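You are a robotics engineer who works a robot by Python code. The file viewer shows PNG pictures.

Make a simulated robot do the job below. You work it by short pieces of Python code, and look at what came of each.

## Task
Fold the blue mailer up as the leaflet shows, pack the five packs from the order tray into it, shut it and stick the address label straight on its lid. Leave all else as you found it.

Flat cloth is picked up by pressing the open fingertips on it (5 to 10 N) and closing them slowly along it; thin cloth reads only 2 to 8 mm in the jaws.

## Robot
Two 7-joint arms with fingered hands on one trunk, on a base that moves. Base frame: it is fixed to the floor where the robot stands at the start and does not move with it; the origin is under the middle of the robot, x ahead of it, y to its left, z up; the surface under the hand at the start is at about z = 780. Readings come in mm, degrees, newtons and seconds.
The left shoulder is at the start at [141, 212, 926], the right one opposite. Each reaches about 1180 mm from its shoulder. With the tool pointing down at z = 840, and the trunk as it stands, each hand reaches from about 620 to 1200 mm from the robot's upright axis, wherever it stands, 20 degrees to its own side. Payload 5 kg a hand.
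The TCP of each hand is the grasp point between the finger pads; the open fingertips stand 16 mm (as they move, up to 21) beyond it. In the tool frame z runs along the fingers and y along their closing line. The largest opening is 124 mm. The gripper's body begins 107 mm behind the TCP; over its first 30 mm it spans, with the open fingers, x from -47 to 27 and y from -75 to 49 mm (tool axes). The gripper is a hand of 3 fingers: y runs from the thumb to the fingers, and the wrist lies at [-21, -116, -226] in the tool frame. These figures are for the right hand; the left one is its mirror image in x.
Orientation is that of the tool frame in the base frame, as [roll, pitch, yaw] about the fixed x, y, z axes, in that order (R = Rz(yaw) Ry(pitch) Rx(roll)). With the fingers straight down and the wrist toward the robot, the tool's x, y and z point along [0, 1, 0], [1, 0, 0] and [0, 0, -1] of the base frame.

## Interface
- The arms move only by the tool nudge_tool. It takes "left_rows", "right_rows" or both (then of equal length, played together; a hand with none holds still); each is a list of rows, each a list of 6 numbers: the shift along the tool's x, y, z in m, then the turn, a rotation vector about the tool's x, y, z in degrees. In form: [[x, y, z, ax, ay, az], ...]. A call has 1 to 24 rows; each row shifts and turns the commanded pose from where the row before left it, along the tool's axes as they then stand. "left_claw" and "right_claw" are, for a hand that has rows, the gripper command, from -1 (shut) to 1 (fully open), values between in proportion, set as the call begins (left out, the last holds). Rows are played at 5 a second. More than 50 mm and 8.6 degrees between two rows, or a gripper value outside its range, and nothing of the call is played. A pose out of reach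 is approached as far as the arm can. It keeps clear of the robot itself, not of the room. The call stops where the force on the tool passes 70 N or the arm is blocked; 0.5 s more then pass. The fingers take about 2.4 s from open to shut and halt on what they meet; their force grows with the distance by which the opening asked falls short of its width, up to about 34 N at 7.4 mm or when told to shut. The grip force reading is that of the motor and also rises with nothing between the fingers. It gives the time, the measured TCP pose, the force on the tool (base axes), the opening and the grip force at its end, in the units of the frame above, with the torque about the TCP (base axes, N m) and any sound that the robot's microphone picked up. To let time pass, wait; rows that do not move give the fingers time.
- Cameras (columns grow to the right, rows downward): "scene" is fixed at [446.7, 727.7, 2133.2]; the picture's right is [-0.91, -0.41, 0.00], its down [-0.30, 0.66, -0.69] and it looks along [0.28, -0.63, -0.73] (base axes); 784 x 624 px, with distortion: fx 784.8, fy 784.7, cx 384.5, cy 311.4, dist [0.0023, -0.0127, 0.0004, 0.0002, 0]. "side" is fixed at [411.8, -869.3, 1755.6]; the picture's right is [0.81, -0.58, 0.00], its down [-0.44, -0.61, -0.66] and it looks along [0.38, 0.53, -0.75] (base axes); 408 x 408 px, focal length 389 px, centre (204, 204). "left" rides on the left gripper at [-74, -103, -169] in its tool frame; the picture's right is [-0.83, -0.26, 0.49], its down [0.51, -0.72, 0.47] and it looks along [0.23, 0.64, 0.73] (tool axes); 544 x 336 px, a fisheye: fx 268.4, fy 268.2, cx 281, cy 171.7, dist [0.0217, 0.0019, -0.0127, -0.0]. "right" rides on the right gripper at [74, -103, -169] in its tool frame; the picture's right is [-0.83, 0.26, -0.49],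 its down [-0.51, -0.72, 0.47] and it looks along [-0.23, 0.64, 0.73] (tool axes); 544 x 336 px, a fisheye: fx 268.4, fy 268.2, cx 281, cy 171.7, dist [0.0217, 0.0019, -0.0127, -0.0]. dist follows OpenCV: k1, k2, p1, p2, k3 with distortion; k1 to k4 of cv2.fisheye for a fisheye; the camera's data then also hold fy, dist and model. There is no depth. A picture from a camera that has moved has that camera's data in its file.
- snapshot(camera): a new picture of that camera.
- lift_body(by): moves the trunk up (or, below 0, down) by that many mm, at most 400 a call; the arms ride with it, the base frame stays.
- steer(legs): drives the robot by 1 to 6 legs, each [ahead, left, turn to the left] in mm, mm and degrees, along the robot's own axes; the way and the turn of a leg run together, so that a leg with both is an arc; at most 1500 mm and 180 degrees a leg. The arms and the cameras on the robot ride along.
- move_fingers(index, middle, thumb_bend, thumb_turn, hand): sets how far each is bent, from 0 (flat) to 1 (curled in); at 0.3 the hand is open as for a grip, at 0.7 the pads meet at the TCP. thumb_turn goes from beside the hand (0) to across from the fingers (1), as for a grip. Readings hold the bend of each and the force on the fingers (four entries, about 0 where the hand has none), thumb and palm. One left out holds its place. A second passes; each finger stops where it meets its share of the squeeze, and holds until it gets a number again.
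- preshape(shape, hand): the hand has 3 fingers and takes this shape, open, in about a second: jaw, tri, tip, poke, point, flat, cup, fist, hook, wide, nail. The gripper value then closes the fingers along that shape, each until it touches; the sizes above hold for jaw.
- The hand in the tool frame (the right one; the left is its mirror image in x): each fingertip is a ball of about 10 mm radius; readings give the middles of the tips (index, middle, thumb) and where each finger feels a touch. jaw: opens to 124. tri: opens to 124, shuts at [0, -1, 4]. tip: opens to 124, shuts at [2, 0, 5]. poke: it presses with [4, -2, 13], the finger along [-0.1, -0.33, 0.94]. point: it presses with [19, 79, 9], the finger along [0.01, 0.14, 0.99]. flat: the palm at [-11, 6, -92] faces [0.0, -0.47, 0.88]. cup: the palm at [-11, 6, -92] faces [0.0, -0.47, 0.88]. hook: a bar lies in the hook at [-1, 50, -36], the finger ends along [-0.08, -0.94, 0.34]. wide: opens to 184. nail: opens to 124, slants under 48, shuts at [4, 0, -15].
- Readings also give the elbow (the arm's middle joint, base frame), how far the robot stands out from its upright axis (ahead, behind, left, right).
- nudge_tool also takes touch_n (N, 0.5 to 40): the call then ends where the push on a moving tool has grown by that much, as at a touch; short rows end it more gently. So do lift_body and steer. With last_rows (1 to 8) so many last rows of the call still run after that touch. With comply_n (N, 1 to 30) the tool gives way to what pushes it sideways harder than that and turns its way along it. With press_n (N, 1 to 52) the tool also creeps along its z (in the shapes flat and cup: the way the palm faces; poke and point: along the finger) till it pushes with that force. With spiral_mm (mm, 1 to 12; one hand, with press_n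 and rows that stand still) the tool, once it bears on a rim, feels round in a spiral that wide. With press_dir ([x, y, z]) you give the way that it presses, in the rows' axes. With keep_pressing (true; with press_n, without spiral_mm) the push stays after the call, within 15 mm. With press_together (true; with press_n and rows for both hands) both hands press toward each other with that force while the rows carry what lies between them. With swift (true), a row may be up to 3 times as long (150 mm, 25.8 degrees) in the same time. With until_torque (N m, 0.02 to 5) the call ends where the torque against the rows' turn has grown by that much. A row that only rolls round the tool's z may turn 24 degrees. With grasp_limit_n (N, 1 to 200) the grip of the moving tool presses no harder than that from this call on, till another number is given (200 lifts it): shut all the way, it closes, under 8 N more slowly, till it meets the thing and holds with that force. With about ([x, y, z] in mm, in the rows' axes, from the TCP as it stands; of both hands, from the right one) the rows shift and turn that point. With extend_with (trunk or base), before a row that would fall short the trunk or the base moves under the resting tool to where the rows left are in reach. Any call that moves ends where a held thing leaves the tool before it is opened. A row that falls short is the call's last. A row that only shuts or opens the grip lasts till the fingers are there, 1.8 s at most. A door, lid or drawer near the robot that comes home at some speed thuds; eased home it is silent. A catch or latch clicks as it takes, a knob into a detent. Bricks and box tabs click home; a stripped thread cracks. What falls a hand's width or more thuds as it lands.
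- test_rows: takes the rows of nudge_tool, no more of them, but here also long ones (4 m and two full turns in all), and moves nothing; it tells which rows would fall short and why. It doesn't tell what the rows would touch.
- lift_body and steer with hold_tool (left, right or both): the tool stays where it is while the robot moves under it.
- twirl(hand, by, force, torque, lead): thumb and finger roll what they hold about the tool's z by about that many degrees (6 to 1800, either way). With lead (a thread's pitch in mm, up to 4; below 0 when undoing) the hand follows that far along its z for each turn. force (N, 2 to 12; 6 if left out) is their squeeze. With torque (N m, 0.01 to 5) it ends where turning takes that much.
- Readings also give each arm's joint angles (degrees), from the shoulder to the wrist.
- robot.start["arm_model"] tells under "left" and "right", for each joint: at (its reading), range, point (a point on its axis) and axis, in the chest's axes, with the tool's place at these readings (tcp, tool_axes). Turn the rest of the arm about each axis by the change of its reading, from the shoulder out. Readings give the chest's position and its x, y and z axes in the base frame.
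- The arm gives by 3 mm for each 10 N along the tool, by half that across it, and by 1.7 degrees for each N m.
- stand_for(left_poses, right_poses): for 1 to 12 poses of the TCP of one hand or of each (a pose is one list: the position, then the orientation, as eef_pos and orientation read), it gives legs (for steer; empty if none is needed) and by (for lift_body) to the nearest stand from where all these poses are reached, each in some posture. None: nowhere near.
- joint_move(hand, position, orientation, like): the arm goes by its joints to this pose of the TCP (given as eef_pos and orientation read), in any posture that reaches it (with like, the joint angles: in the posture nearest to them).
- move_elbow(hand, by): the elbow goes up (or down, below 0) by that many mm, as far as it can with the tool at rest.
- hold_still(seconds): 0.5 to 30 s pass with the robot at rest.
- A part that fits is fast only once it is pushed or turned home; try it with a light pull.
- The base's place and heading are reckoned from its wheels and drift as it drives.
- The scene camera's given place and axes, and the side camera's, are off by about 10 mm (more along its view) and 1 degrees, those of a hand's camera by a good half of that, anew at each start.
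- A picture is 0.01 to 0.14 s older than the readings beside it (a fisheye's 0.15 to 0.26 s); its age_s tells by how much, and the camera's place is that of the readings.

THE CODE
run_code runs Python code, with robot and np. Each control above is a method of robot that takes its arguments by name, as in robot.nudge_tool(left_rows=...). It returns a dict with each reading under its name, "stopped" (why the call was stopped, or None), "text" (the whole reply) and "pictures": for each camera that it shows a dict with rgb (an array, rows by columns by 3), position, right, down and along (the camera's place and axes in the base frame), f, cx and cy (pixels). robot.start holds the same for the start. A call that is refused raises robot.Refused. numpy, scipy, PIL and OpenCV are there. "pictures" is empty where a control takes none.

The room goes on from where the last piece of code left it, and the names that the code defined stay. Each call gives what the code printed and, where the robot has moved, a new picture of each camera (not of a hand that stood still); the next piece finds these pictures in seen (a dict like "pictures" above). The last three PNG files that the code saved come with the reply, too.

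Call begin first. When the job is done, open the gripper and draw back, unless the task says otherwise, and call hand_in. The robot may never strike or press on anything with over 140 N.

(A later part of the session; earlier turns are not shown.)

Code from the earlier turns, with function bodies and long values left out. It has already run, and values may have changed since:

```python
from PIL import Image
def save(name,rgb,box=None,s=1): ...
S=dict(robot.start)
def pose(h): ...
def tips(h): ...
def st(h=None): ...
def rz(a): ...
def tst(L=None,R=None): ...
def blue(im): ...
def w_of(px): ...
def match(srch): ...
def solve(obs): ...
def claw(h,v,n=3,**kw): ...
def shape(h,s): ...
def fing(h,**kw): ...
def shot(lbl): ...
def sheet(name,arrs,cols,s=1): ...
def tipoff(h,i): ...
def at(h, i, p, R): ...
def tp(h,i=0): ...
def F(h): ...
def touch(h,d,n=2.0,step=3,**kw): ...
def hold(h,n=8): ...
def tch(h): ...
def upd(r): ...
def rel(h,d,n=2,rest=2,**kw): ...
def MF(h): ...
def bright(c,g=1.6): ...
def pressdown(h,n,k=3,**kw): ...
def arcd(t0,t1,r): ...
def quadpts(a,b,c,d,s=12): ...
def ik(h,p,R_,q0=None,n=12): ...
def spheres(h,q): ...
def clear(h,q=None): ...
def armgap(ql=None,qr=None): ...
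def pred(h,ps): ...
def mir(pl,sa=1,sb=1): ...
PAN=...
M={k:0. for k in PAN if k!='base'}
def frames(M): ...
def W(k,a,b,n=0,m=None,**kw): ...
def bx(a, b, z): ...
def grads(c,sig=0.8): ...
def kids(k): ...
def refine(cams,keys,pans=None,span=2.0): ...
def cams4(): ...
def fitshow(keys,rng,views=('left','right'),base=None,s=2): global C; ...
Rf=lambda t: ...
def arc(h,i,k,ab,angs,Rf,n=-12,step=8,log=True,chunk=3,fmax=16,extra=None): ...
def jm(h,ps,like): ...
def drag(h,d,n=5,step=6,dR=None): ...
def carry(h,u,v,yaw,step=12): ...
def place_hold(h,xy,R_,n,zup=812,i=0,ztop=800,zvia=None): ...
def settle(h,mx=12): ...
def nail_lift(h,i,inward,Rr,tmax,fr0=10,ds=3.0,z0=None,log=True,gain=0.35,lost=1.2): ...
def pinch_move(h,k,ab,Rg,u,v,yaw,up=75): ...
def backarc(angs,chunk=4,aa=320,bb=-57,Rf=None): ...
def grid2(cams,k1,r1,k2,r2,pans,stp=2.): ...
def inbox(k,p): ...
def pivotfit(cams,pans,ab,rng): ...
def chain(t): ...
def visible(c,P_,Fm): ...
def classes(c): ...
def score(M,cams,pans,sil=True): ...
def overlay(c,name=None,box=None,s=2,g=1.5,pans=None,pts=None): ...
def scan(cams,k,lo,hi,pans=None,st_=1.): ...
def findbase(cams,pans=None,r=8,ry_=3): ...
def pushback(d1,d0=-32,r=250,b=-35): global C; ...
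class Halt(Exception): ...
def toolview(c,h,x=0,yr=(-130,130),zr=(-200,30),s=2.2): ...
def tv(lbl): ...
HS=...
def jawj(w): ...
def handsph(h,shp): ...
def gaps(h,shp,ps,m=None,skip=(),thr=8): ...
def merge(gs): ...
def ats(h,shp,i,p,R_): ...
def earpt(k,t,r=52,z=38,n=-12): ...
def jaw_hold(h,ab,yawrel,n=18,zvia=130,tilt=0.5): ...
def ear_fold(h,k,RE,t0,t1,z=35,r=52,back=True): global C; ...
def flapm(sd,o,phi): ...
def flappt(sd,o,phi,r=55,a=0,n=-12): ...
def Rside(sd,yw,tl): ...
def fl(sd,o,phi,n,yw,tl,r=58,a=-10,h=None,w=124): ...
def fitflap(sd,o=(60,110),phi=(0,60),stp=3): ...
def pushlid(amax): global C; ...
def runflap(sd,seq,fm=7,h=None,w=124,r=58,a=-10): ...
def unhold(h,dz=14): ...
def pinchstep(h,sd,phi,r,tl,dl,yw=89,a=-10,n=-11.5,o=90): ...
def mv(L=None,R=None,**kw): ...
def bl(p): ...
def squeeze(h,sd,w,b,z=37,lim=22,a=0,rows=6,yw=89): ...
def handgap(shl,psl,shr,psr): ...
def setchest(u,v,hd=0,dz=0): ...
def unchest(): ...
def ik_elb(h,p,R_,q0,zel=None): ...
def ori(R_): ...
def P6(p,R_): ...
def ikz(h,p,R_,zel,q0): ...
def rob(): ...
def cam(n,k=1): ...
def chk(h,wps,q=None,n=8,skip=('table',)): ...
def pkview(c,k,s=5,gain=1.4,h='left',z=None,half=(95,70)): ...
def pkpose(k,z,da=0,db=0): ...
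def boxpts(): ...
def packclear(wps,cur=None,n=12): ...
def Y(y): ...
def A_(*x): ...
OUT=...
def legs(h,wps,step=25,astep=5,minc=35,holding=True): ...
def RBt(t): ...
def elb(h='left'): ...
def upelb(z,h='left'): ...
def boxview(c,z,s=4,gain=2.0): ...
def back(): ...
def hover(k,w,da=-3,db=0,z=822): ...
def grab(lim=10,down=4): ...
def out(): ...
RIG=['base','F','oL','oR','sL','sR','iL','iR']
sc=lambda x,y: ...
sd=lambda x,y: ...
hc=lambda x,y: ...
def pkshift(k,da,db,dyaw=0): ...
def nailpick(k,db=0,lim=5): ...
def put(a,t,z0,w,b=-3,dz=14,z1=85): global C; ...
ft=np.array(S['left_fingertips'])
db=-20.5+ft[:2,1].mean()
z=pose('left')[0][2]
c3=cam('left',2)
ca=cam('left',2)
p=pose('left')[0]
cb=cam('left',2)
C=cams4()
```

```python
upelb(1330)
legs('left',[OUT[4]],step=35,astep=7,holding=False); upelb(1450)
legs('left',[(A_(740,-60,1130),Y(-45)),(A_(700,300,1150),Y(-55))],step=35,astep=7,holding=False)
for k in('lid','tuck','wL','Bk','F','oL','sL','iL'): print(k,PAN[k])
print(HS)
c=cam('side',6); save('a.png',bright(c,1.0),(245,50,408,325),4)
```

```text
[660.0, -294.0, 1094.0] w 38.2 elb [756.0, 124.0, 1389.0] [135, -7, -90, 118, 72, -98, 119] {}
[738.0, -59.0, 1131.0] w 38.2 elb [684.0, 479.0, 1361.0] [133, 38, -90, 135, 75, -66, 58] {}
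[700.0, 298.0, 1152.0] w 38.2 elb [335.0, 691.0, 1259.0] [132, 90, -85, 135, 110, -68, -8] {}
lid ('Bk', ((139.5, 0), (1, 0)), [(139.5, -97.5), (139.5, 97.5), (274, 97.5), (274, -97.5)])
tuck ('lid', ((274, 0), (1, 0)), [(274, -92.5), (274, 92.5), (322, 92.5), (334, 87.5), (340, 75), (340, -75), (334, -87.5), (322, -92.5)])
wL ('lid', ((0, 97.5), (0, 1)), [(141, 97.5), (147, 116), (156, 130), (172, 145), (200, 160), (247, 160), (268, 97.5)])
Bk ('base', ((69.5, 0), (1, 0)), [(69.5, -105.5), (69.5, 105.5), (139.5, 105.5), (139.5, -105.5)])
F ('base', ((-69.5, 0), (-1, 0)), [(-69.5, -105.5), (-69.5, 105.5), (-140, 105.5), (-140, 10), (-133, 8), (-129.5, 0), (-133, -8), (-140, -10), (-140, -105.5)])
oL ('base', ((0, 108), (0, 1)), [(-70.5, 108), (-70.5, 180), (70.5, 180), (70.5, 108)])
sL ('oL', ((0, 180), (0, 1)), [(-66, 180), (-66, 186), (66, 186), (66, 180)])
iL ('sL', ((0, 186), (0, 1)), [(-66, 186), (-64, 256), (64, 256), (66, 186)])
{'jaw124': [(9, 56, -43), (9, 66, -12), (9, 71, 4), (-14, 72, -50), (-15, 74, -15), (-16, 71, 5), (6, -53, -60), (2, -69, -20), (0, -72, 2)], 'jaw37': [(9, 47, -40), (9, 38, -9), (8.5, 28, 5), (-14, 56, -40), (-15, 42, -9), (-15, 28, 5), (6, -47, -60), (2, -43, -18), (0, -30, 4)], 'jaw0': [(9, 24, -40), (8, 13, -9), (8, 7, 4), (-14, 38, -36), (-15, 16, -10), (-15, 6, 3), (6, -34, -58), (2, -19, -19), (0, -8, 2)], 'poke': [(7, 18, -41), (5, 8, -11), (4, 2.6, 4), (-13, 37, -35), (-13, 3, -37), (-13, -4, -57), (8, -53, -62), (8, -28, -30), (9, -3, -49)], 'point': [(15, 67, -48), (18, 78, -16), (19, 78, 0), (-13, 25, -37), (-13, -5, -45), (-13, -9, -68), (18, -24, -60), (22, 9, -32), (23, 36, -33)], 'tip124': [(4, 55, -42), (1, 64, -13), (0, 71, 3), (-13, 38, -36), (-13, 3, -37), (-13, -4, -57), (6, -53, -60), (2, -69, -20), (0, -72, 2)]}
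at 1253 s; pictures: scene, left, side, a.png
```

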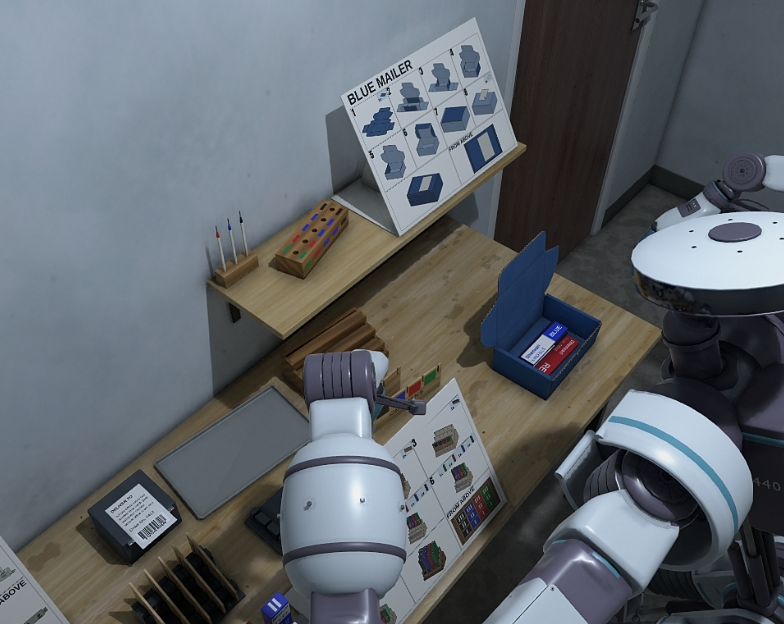

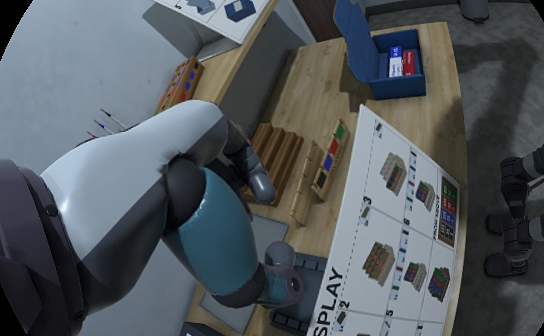

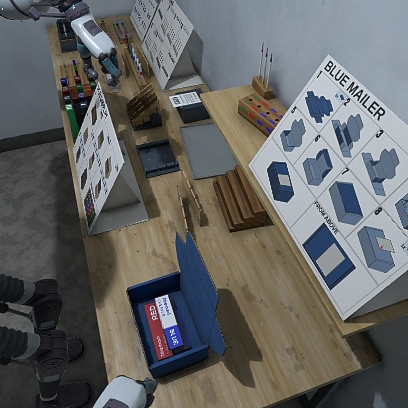

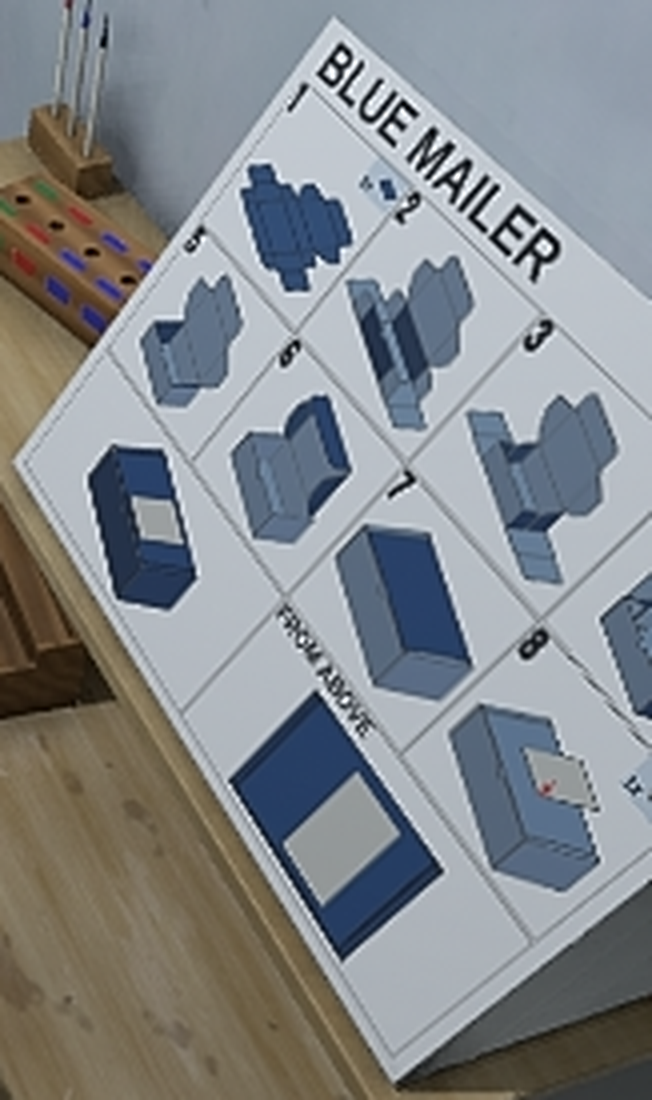

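```python
shape('left','jaw')
shape('right','wide'); print(S['right_width'],S['right_fingertips'],S['right_bend'])
for v in(0.8,0.65,0.55,0.45):
    claw('right',v,4,grasp_limit_n=200); print(v,S['right_width'],S['right_fingertips'],S['right_bend'])
claw('right',1,4)
r=upd(robot.steer(legs=[[-250,0,0],[0,-330,0]])); print(r['stopped'],rob()); st()
S0={k:S[k] for k in('chest position','chest axes')}
```

```text
176.0 [[9.5, 100.5, -19.6], [-15.2, 97.6, -15.1], [-1.9, -99.6, -15.8]] [0.15, 0.18, 0.0, 1.0]
0.8 164.4 [[9.4, 91.6, -10.0], [-15.3, 93.0, -9.7], [0.4, -94.3, -10.1]] [0.21, 0.21, 0.0, 1.0]
0.65 152.2 [[8.6, 84.6, -5.2], [-15.0, 86.7, -3.7], [0.1, -86.6, -5.9]] [0.24, 0.24, 0.0, 1.0]
0.55 141.9 [[8.1, 79.6, -0.6], [-15.6, 80.7, -0.3], [0.0, -80.7, -3.2]] [0.27, 0.26, 0.09, 0.98]
0.45 134.3 [[7.5, 76.3, 0.9], [-15.4, 75.3, 2.1], [-0.2, -76.9, -0.6]] [0.29, 0.28, 0.38, 0.97]
None [  -4.5 -332.9    0.3]
left p [ 456.3  -35.2 1152.2] y [0.58, -0.82, -0.0] z [0.01, 0.01, -1.0] F [-0.3  0.5 -0.2] w 123.9 g 0.0 elb [  91.  356. 1261.] q [132.0, 90.0, -85.0, 136.0, 110.0, -68.0, -8.0]
right p [ 311.3 -852.2  979.4] y [0.71, 0.7, -0.0] z [0.0, -0.0, -1.0] F [0.3 0.4 0. ] w 183.9 g 0.1 elb [-177. -949. 1336.] q [97.0, 127.0, -87.0, 131.0, 122.0, -47.0, -56.0]
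at 1269 s; pictures: scene, right, left, side
```

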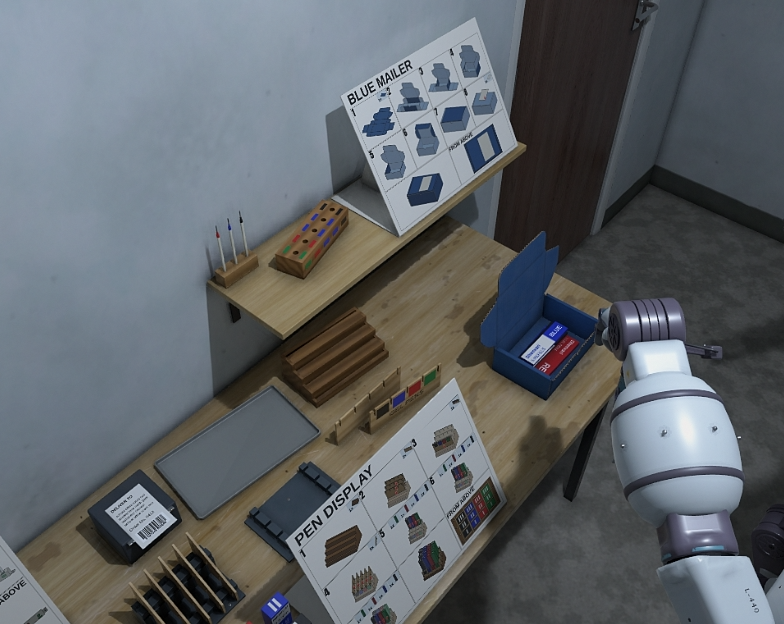

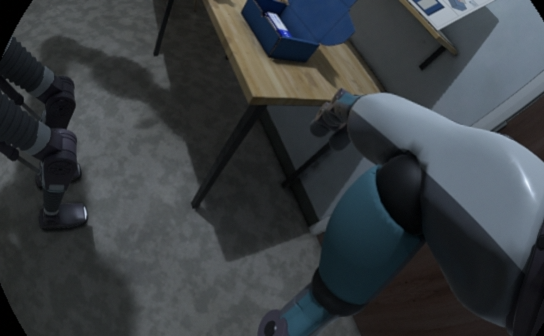

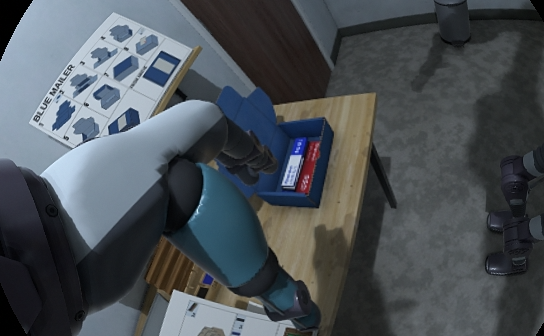

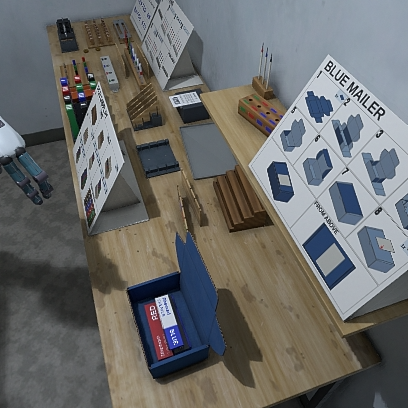

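```python
def Rzy_(z,y):
    z=np.array(z,float); z/=np.linalg.norm(z); y=np.array(y,float); y=y-z*(y@z); y/=np.linalg.norm(y); return np.stack([np.cross(y,z),y,z],1)
def clamp_pose(sd,b,z=37,e=20,a=0):
    sb=1 if sd=='L' else -1; e=np.radians(e)
    return (bx(a,sb*b,z),rz(M['yaw'])@Rzy_([0,-sb*np.cos(e),-np.sin(e)],[1,0,0]))
q=chk('right',[(A_(560,-680,950),clamp_pose('R',170,e=45)[1]),clamp_pose('R',170,60),clamp_pose('R',96)])
tst(R=[(A_(560,-680,950),clamp_pose('R',170,e=45)[1]),clamp_pose('R',170,60),clamp_pose('R',96)])
def wing_pose(sd,om,hom,s=45,l=88,phi=60,m=None,n=0):
    sb=1 if sd=='L' else -1; k='w'+sd; m=m or M
    p=W(k,139.5+l,sb*(97.5+s),n,m=m,**{k:om}); Rw=frames({**m,k:hom})[k][0]
    lh,sh,mh=Rw[:,0],sb*Rw[:,1],-Rw[:,2]; f=np.radians(phi)
    return (p,Rzy_(-lh*np.cos(f)-sh*np.sin(f),mh))
for phi in(45,65,85):
    print('phi',phi); chk('left',[wing_pose('L',0,0,s=110,phi=phi)]+[wing_pose('L',o,h_,phi=phi) for o,h_ in[(0,0),(45,50),(90,85),(125,105)]])
```

```text
[560.0, -680.0, 950.0] q [84, 94, -80, 121, 119, -19, 13] elb [67.0, -1024.0, 1253.0] e0 {}
[689.0, -464.0, 840.0] q [61, 59, -62, 102, 144, -10, -10] elb [235.0, -936.0, 1030.0] e0 {}
[688.0, -390.0, 817.0] q [66, 53, -71, 102, 142, -3, -8] elb [274.0, -905.0, 1012.0] e0 {}
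every row is in reach
right fingertips at the last pose, as now bent (base frame): [[641.0, -613.0, 832.0], [640.0, -621.0, 808.0], [444.0, -560.0, 825.0]]
phi 45
[771.0, -86.0, 939.0] q [110, 64, -100, 98, 107, -25, 36] elb [296.0, 296.0, 1214.0] e0 {'penleaf': (-18, 'hand')}
[771.0, -151.0, 939.0] q [114, 60, -105, 101, 94, -21, 53] elb [329.0, 276.0, 1224.0] e0 {'penleaf': (-12, 'hand')}
[739.0, -164.0, 942.0] q [103, 55, -94, 123, 24, -74, 146] elb [354.0, 252.0, 1175.0] e0 {'penleaf': (34, 'fore')}
[726.0, -196.0, 943.0] q [101, 36, -90, 117, 29, -115, 171] elb [452.0, 132.0, 1135.0] e1 {}
[735.0, -222.0, 942.0] q [98, 24, -86, 105, 33, -115, 172] elb [488.0, 44.0, 1106.0] e79 {}
phi 65
[771.0, -86.0, 939.0] q [97, 65, -91, 93, 153, -22, -2] elb [279.0, 299.0, 1167.0] e0 {'penleaf': (-43, 'fore')}
[771.0, -151.0, 939.0] q [101, 61, -96, 97, 150, -14, 3] elb [308.0, 284.0, 1172.0] e0 {'penleaf': (-45, 'fore')}
[739.0, -164.0, 942.0] q [135, 44, -144, 125, 164, 66, 20] elb [408.0, 198.0, 1335.0] e59 {'penleaf': (-13, 'fore')}
[726.0, -196.0, 943.0] q [66, 31, -60, 119, 161, 112, -29] elb [343.0, 101.0, 929.0] e83 {}
[735.0, -222.0, 942.0] q [54, 6, -42, 106, 128, 115, -45] elb [303.0, -95.0, 834.0] e13 {}
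phi 85
[771.0, -86.0, 939.0] q [67, 60, -57, 88, 164, -30, -11] elb [247.0, 277.0, 1055.0] e4 {'penleaf': (-40, 'fore'), 'plates': (67, 'hand')}
[771.0, -151.0, 939.0] q [69, 57, -60, 92, 162, -23, -9] elb [265.0, 263.0, 1044.0] e0 {'penleaf': (-56, 'fore'), 'plates': (65, 'hand')}
[739.0, -164.0, 942.0] q [49, 50, -48, 121, 154, 52, -15] elb [207.0, 231.0, 955.0] e0 {'penleaf': (-43, 'fore'), 'plates': (70, 'hand')}
[726.0, -196.0, 943.0] q [50, 26, -51, 117, 134, 95, -23] elb [258.0, 67.0, 852.0] e0 {}
[735.0, -222.0, 942.0] q [55, 13, -52, 103, 122, 112, -25] elb [304.0, -42.0, 841.0] e0 {}
at 1269 s; pictures: scene, side
```

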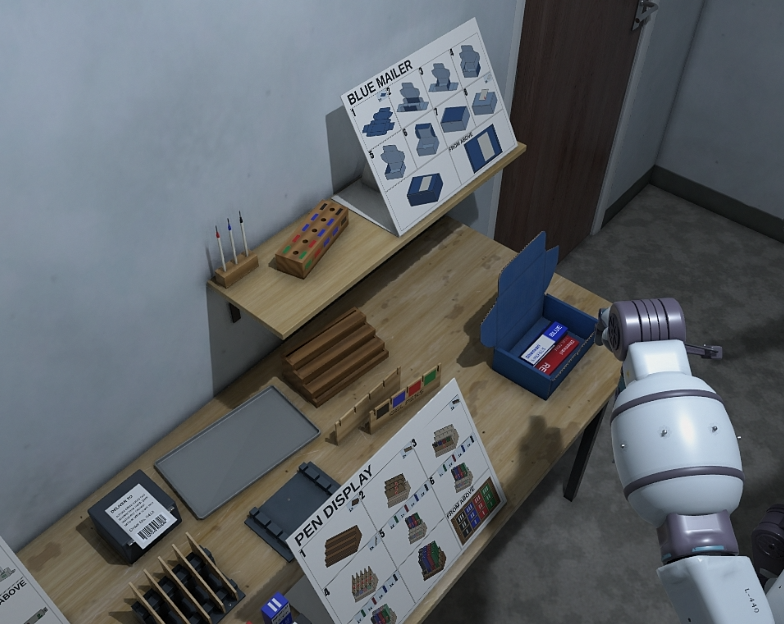

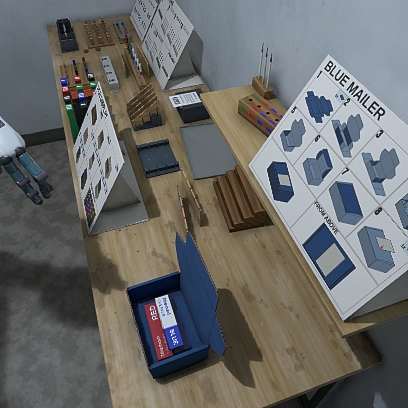

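```python
M0=dict(M)
qL=[110,50,-85,105,70,-60,40]
for yw,u,v in[(0,690,-330),(-20,690,-350),(-35,700,-360)]:
    M.update(yaw=yw,u=u,v=v); print('box',yw)
    for phi in(10,):
        q,e=ik('left',*wing_pose('L',0,0,l=140,phi=phi),q0=qL)
        chk('left',[wing_pose('L',o,h_,s=44,l=95,phi=phi) for o,h_ in[(0,0),(45,50),(90,80),(125,100)]],q=q)
    q,e=ik('right',*clamp_pose('R',96),q0=[66,53,-71,102,142,-3,-8]); print('clamp',q.round(),round(e))
M.update(M0)
```

```text
box 0
[774.0, -189.0, 946.0] q [107, 48, -86, 104, 60, -64, 65] elb [399.0, 215.0, 1191.0] e0 {}
[743.0, -201.0, 949.0] q [107, 38, -87, 108, 50, -101, 118] elb [452.0, 148.0, 1183.0] e0 {}
[730.0, -233.0, 950.0] q [111, 27, -92, 99, 63, -115, 149] elb [498.0, 71.0, 1206.0] e4 {}
[738.0, -258.0, 949.0] q [118, 19, -102, 88, 80, -115, 168] elb [523.0, 6.0, 1253.0] e2 {}
clamp [ 62.  55. -65. 101. 142.  -7. -10.] 0
box -20
[818.0, -246.0, 946.0] q [107, 40, -86, 92, 72, -57, 38] elb [442.0, 164.0, 1188.0] e0 {'shelf': (55, 'hand'), 'mleaf': (77, 'hand')}
[784.0, -247.0, 949.0] q [109, 36, -88, 103, 49, -88, 100] elb [465.0, 131.0, 1191.0] e0 {'shelf': (70, 'hand')}
[761.0, -272.0, 950.0] q [107, 26, -87, 99, 51, -110, 128] elb [499.0, 60.0, 1177.0] e0 {}
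[760.0, -299.0, 949.0] q [113, 18, -94, 89, 63, -115, 149] elb [525.0, -4.0, 1214.0] e3 {}
clamp [ 58.  59. -70. 115. 143.  24.  -7.] 0
box -35
[850.0, -292.0, 946.0] q [107, 32, -84, 80, 84, -57, 15] elb [477.0, 108.0, 1181.0] e0 {'shelf': (23, 'hand'), 'mleaf': (45, 'hand')}
[817.0, -285.0, 949.0] q [110, 33, -90, 97, 51, -77, 85] elb [478.0, 110.0, 1199.0] e0 {'shelf': (39, 'hand'), 'mleaf': (70, 'hand')}
[789.0, -303.0, 950.0] q [110, 25, -90, 96, 49, -100, 115] elb [505.0, 52.0, 1193.0] e0 {'shelf': (81, 'hand')}
[781.0, -329.0, 949.0] q [108, 17, -88, 89, 51, -113, 132] elb [522.0, -11.0, 1179.0] e0 {}
clamp [ 56.  57. -73. 121. 145.  47.  -9.] 0
at 1269 s; pictures: none, as the robot has not moved
```

```python
wp=[(A_(560,-680,950),clamp_pose('R',170,e=45)[1]),clamp_pose('R',175,65)]
pL=(A_(590,-130,1000),Y(-35)); chk('left',[pL])
mv(R=wp,L=[(A_(520,-100,1100),Y(-45)),pL],quiet=True); st(); print(clear('left'),clear('right'))
C=cams4(); print(refine(C[2:],['u','v','yaw'],pans=RIG,span=8),refine(C[2:],['u','v','yaw'],pans=RIG,span=2),refine(C[2:],['Bk','lid','tuck','wL','wR']))
overlay(C[2],'a.png'); overlay(C[3],'b.png');
```

```text
[590.0, -130.0, 1000.0] q [119, 70, -96, 130, 70, -54, 32] elb [256.0, 317.0, 1253.0] e0 {}
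left p [ 589.9 -131.2  998.4] y [0.82, -0.57, -0.0] z [-0.0, 0.0, -1.0] F [ 0.1  0.4 -0.3] w 123.9 g 0.0 elb [ 257.  313. 1254.] q [118.0, 70.0, -96.0, 130.0, 70.0, -54.0, 31.0]
right p [ 688.7 -470.2  846.2] y [1.0, 0.0, 0.0] z [-0.0, 0.94, -0.34] F [-0.4 -0.   0.2] w 184.0 g 0.0 elb [ 226. -935. 1026.] q [58.0, 58.0, -59.0, 102.0, 138.0, -12.0, -4.0]
{} {'table': (63, 'hand')}
{'u': 687.4, 'v': -297.2, 'yaw': 0.7} {'u': 687.4, 'v': -297.2, 'yaw': 0.7} {'Bk': 84.6, 'lid': -0.6, 'tuck': 4.0, 'wL': 0.8, 'wR': 1.5}
at 1273 s; pictures: scene, right, left, side, a.png, b.png
```

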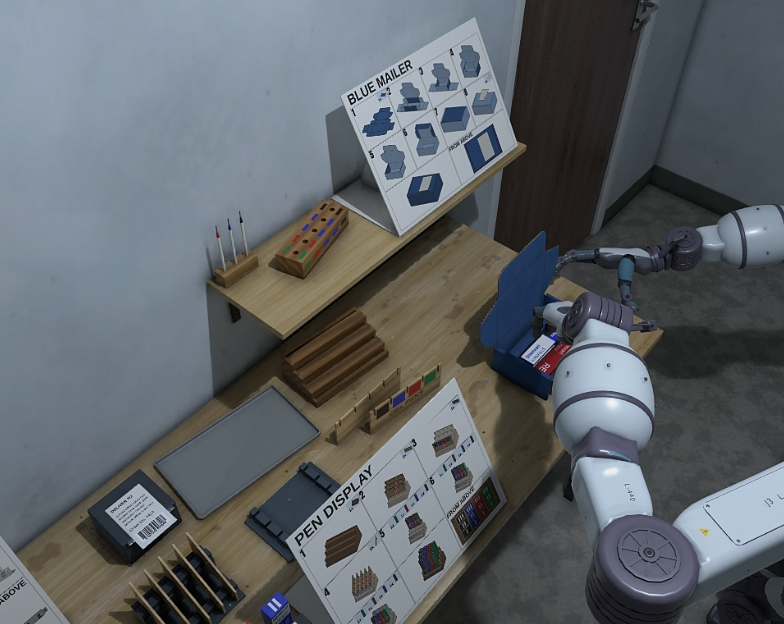

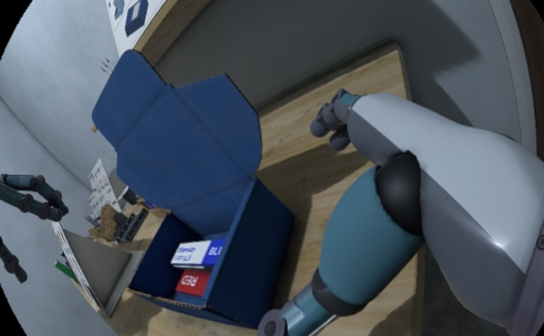

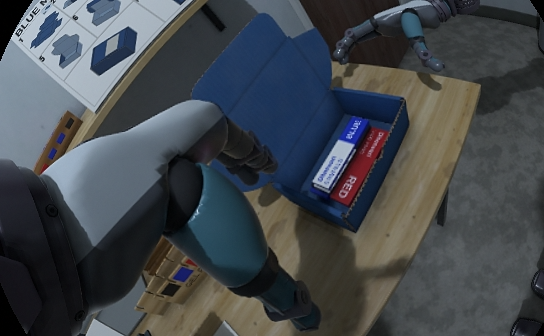

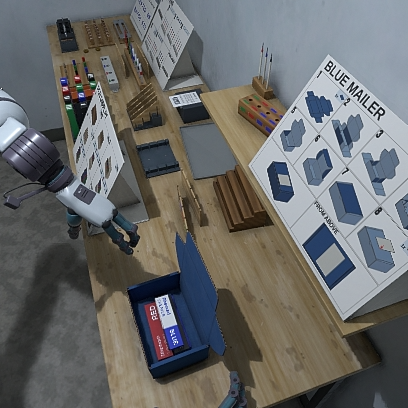

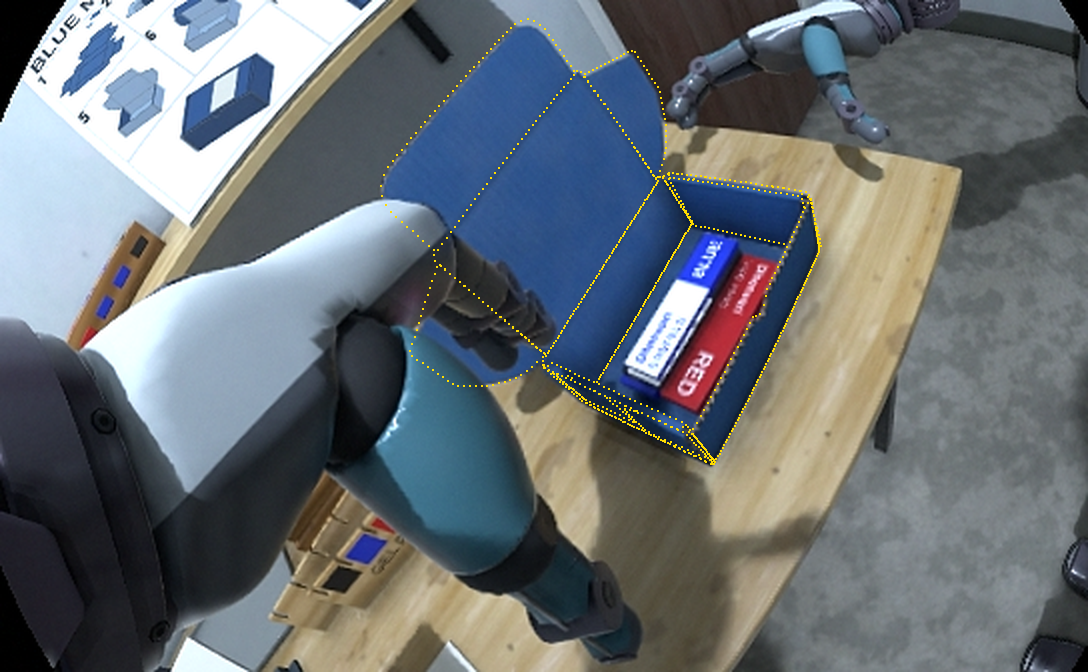

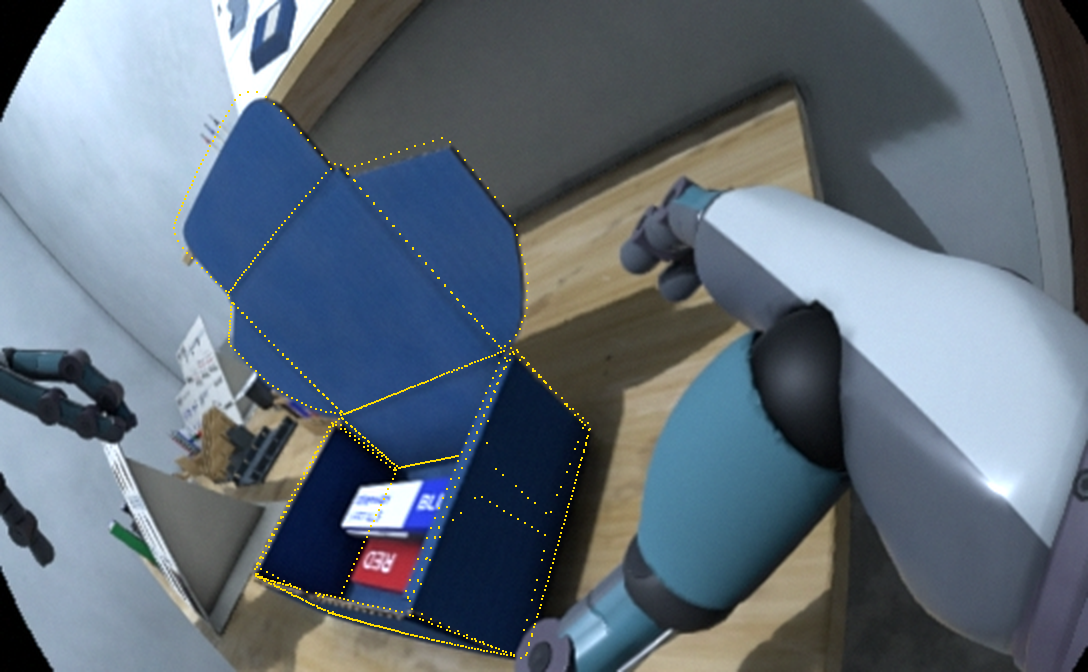

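```python
claw('right',0.82,4)
mv(R=[clamp_pose('R',140,40,a=1)],step=15,quiet=True)
r=mv(R=[clamp_pose('R',94,37,a=1)],step=6,touch_n=3,quiet=True); print(bl(pose('right')[0]),F('right'),tch('right'),S['right_width'])
claw('right',0.2,6,grasp_limit_n=14); print(S['right_width'],S['right_finger forces'],F('right'),[None if t is None else bl(t) for t in (tch('right') or [])],[bl(t) for t in tips('right')])
C=cams4(); print(refine(C[2:],['u','v','yaw'],pans=RIG,span=2),refine(C[2:],['F','Bk','lid','tuck']))
overlay(C[2],'a.png',box=(230,20,490,240),s=4); overlay(C[3],'b.png');
```

```text
[ -1.3 -94.6  37.9] [0.3 0.6 0.1] None 166.9
134.4 [17.6, 4.0, 0.1, 0.0, 20.9, 0.0] [ 0.8 -0.8  1.6] [array([ 65.1, -96.8,  49.5]), array([ 65.5, -96.3,  22.6]), array([-75.5, -94.4,  40.4])] [array([ 75.5, -90.4,  45.7]), array([ 72.7, -96.3,  22.3]), array([-82.7, -96.7,  39.3])]
{'u': 681.0, 'v': -285.5, 'yaw': 0.0} {'F': 85.9, 'Bk': 87.3, 'lid': 1.7, 'tuck': 4.6}
at 1280 s; pictures: scene, right, side, a.png, b.png
```

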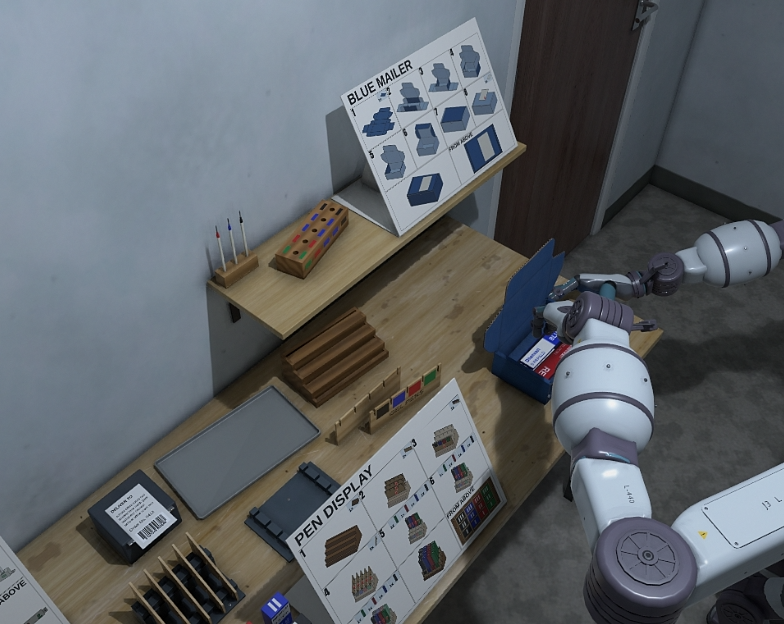

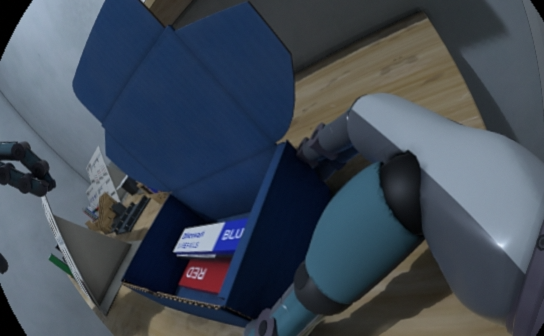

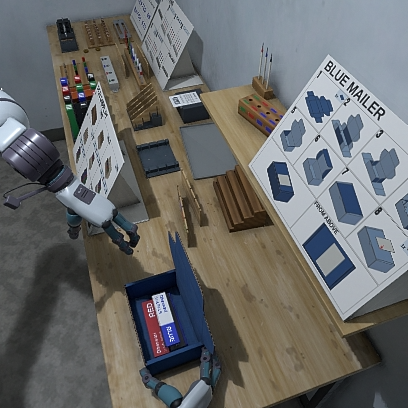

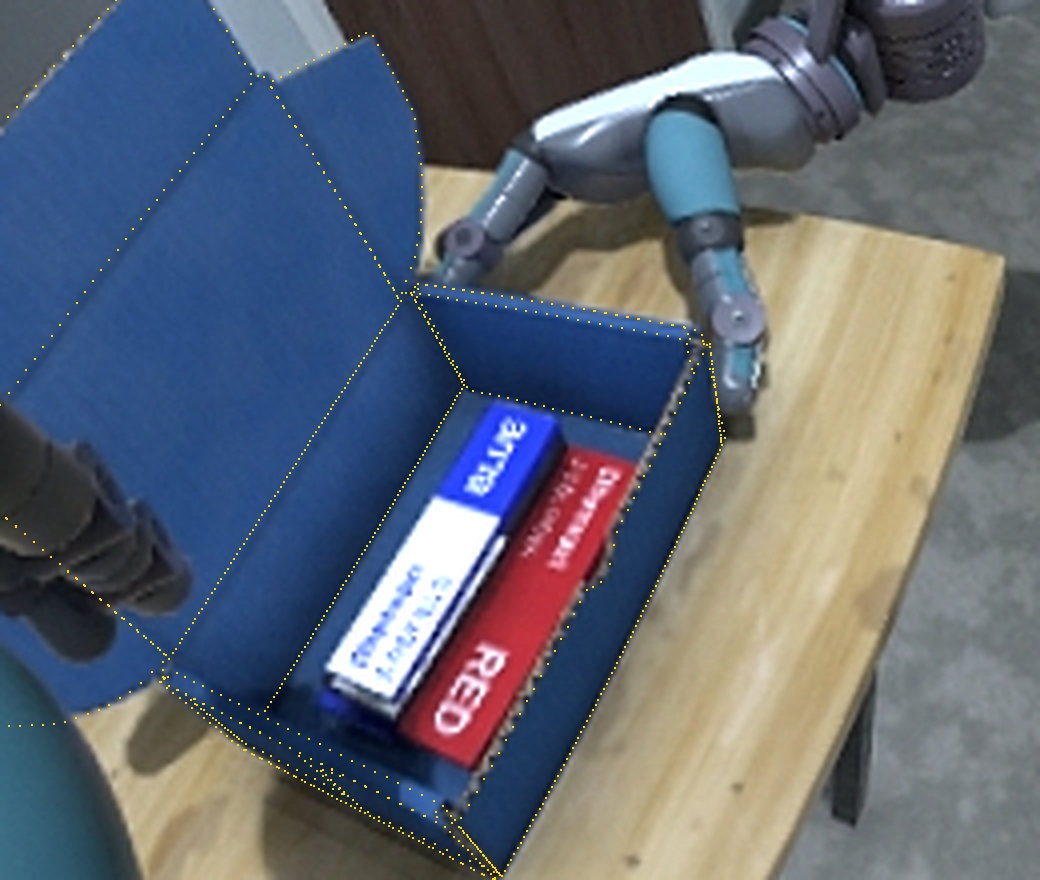

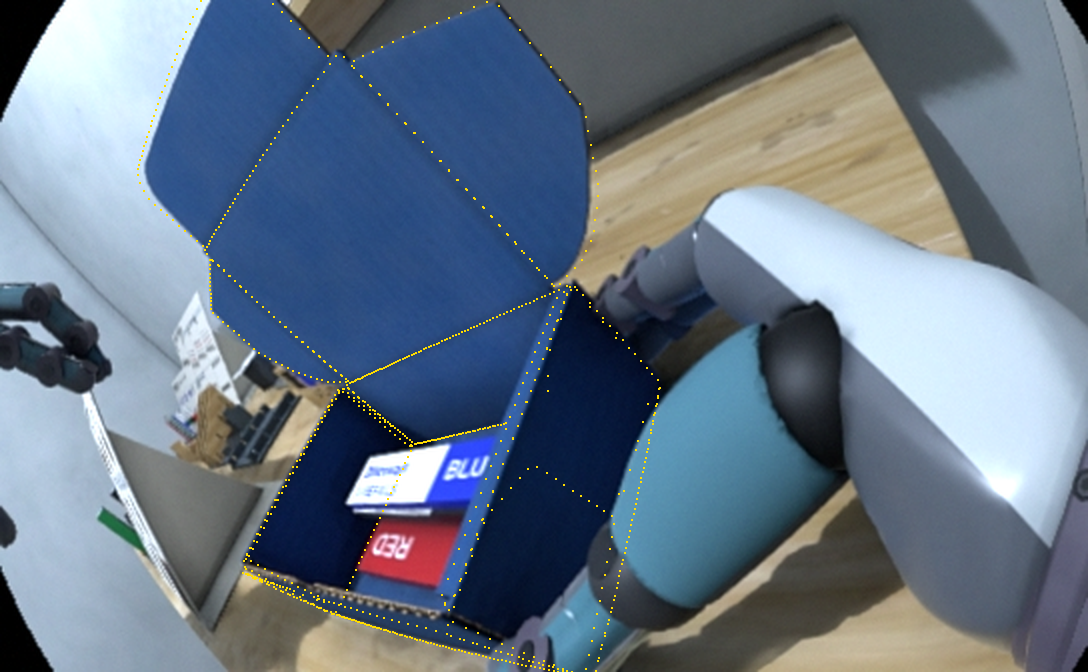

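```python
carry('right',675,-345,-14,step=8); st('right')
C=cams4(); print(refine(C[2:],['u','v','yaw'],pans=RIG,span=3),[bl(t) for t in tips('right')])
claw('right',0.60,4,grasp_limit_n=200); print(S['right_width'],tch('right'))
r=mv(R=[(clamp_pose('R',97,37,a=1)[0],rz(3)@clamp_pose('R',97)[1])],step=4,quiet=True); print(F('right'),tch('right'))
claw('right',0.2,6,grasp_limit_n=14)
C=cams4(); print(refine(C[2:],['u','v','yaw'],pans=RIG,span=3),refine(C[2:],['F','Bk','lid','tuck']))
def clampinfo(h): print(S[h+'_width'],S[h+'_finger forces'],F(h),[None if t is None else bl(t) for t in (tch(h) or [])],[bl(t) for t in tips(h)])
clampinfo('right')
overlay(C[2],'a.png',box=(230,20,490,240),s=4);
```

```text
>> ['stopped in row 3 (right hand): the held thing left the tool; the commanded pose is now the measured one']
Traceback (most recent call last):
  File "code151", line 1, in <module>
    carry('right',675,-345,-14,step=8); st('right')
    ~~~~~^^^^^^^^^^^^^^^^^^^^^^^^^^^^^
  File "code39", line 5, in carry
    mv(**{('L' if h=='left' else 'R'):[(np.array([u,v,p[2]])+rz(dy)@(p-o),rz(dy)@R_)]},step=step,astep=2.5,quiet=True); M.update(u=u,v=v,yaw=yaw)
    ~~^^^^^^^^^^^^^^^^^^^^^^^^^^^^^^^^^^^^^^^^^^^^^^^^^^^^^^^^^^^^^^^^^^^^^^^^^^^^^^^^^^^^^^^^^^^^^^^^^^^^^^^^^^^^^^^^
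  File "code74", line 7, in mv
    if (r['stopped'] and 'touch_n' not in kw) or 'out of reach' in r['text']: raise Halt(r['stopped'] or 'reach')
                                                                              ^^^^^^^^^^^^^^^^^^^^^^^^^^^^^^^^^^^
Halt: stopped in row 3 (right hand): the held thing left the tool; the commanded pose is now the measured one
at 1281 s; pictures: scene, right, side
```

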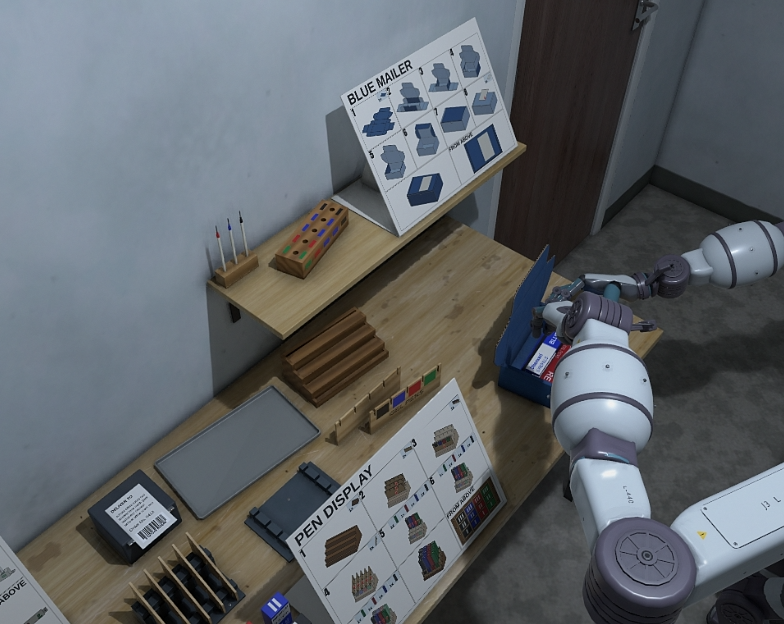

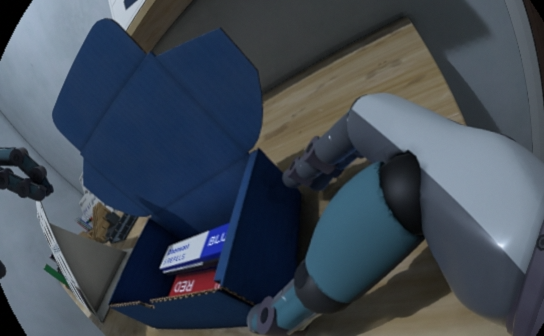

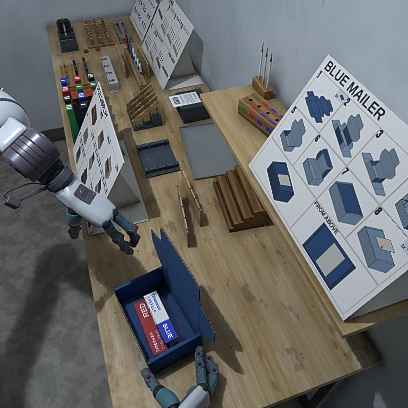

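```python
p,R=pose('right'); mv(R=[p-35*R[:,2]],right_claw=0.8,grasp_limit_n=200,step=12,quiet=True); st('right')
C=cams4()
best=max(((score({**M,'u':u,'v':v,'yaw':y},C[1:],RIG),u,v,y) for u in range(650,700,5) for v in range(-300,-255,5) for y in range(0,20,3)))
M.update(u=best[1],v=best[2],yaw=best[3]); print(best,refine(C[2:],['u','v','yaw'],pans=RIG,span=3),refine(C[2:],['F','Bk','lid','tuck','wL','wR']))
overlay(C[2],'a.png',box=(230,20,490,260),s=4); overlay(C[3],'b.png');
```

```text
right p [ 680.2 -433.1  829.1] y [1.0, -0.03, -0.0] z [0.03, 0.94, -0.34] F [-0.1 -0.1 -0.2] w 164.3 g 0.1 elb [ 242. -930. 1021.] q [62.0, 57.0, -65.0, 105.0, 132.0, -4.0, 2.0]
(np.float64(3393.582664469319), 670, -275, 12) {'u': 672.2, 'v': -272.1, 'yaw': 11.0} {'F': 86.6, 'Bk': 87.3, 'lid': 2.5, 'tuck': 4.2, 'wL': 2.1, 'wR': 2.9}
at 1283 s; pictures: scene, right, side, a.png, b.png
```

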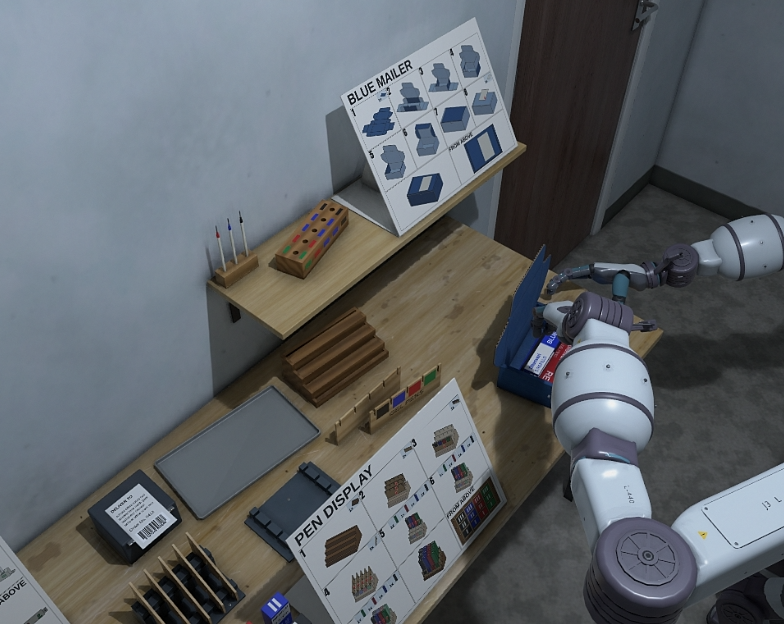

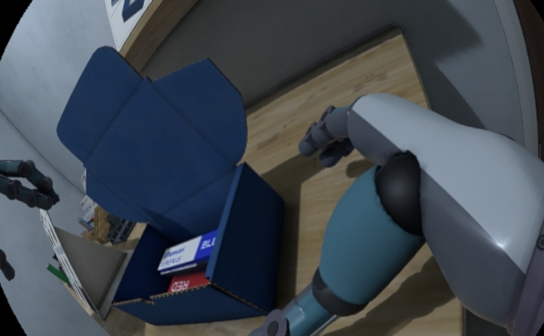

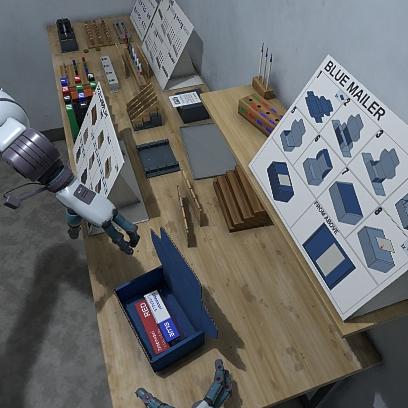

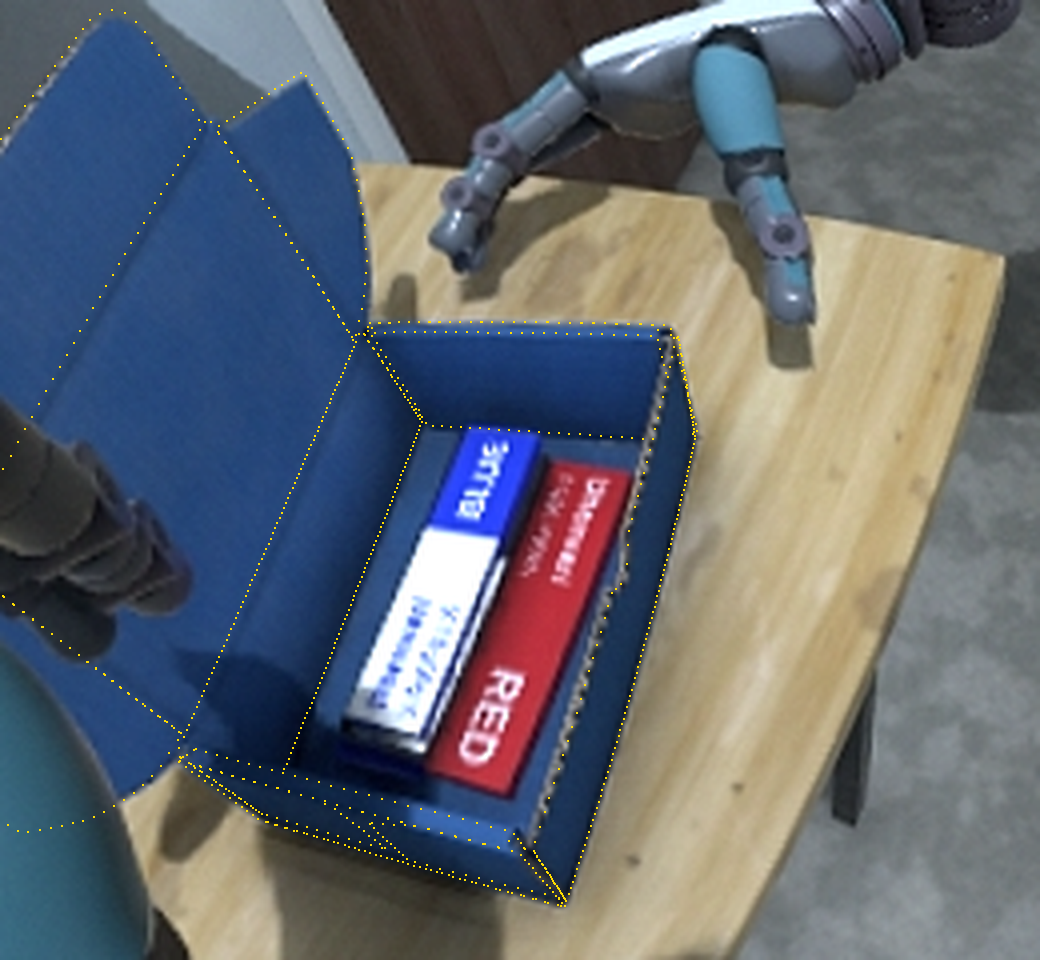

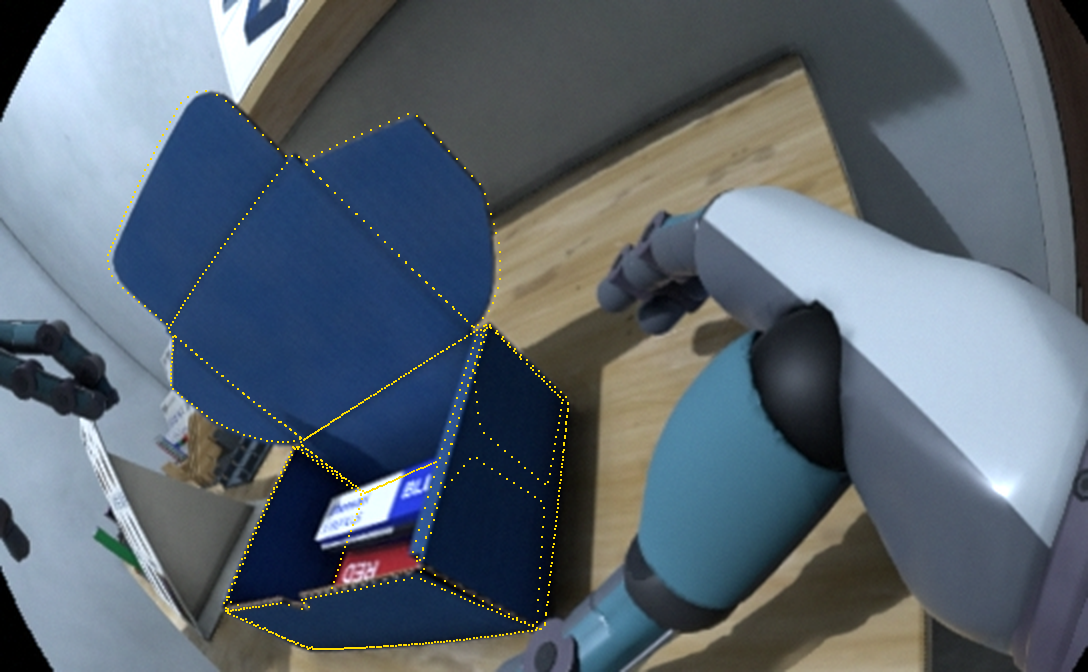

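```python
p,R=pose('right')
Rg=Rside('R',89,0)
wp=[(p+[0,-40,70],R),(bx(-38,-105,170),Rg)]
chk('right',wp)
mv(R=wp[:1],quiet=True); shape('right','jaw'); 
mv(R=wp[1:],right_claw=34/62-1,quiet=True); st('right')
print(merge([gaps('right',34,(bx(-38,-105,z),Rg)) for z in(55,80,110,140)]))
C=cams4(); print(refine(C[2:],['u','v','yaw'],pans=RIG,span=2))
```

```text
[680.0, -473.0, 899.0] q [69, 65, -68, 110, 134, -5, 6] elb [233.0, -963.0, 1080.0] e0 {}
[655.0, -382.0, 950.0] q [96, 42, -70, 101, 102, -72, -46] elb [423.0, -838.0, 1122.0] e0 {}
right p [ 656.6 -382.1  952.2] y [-0.17, 0.99, -0.0] z [-0.0, -0.0, -1.0] F [-0.4  0.3  0.1] w 33.0 g 0.1 elb [ 423. -839. 1119.] q [96.0, 42.0, -71.0, 101.0, 102.0, -71.0, -46.0]
{}
{'u': 672.9, 'v': -274.3, 'yaw': 11.8}
at 1289 s; pictures: scene, right, side
```

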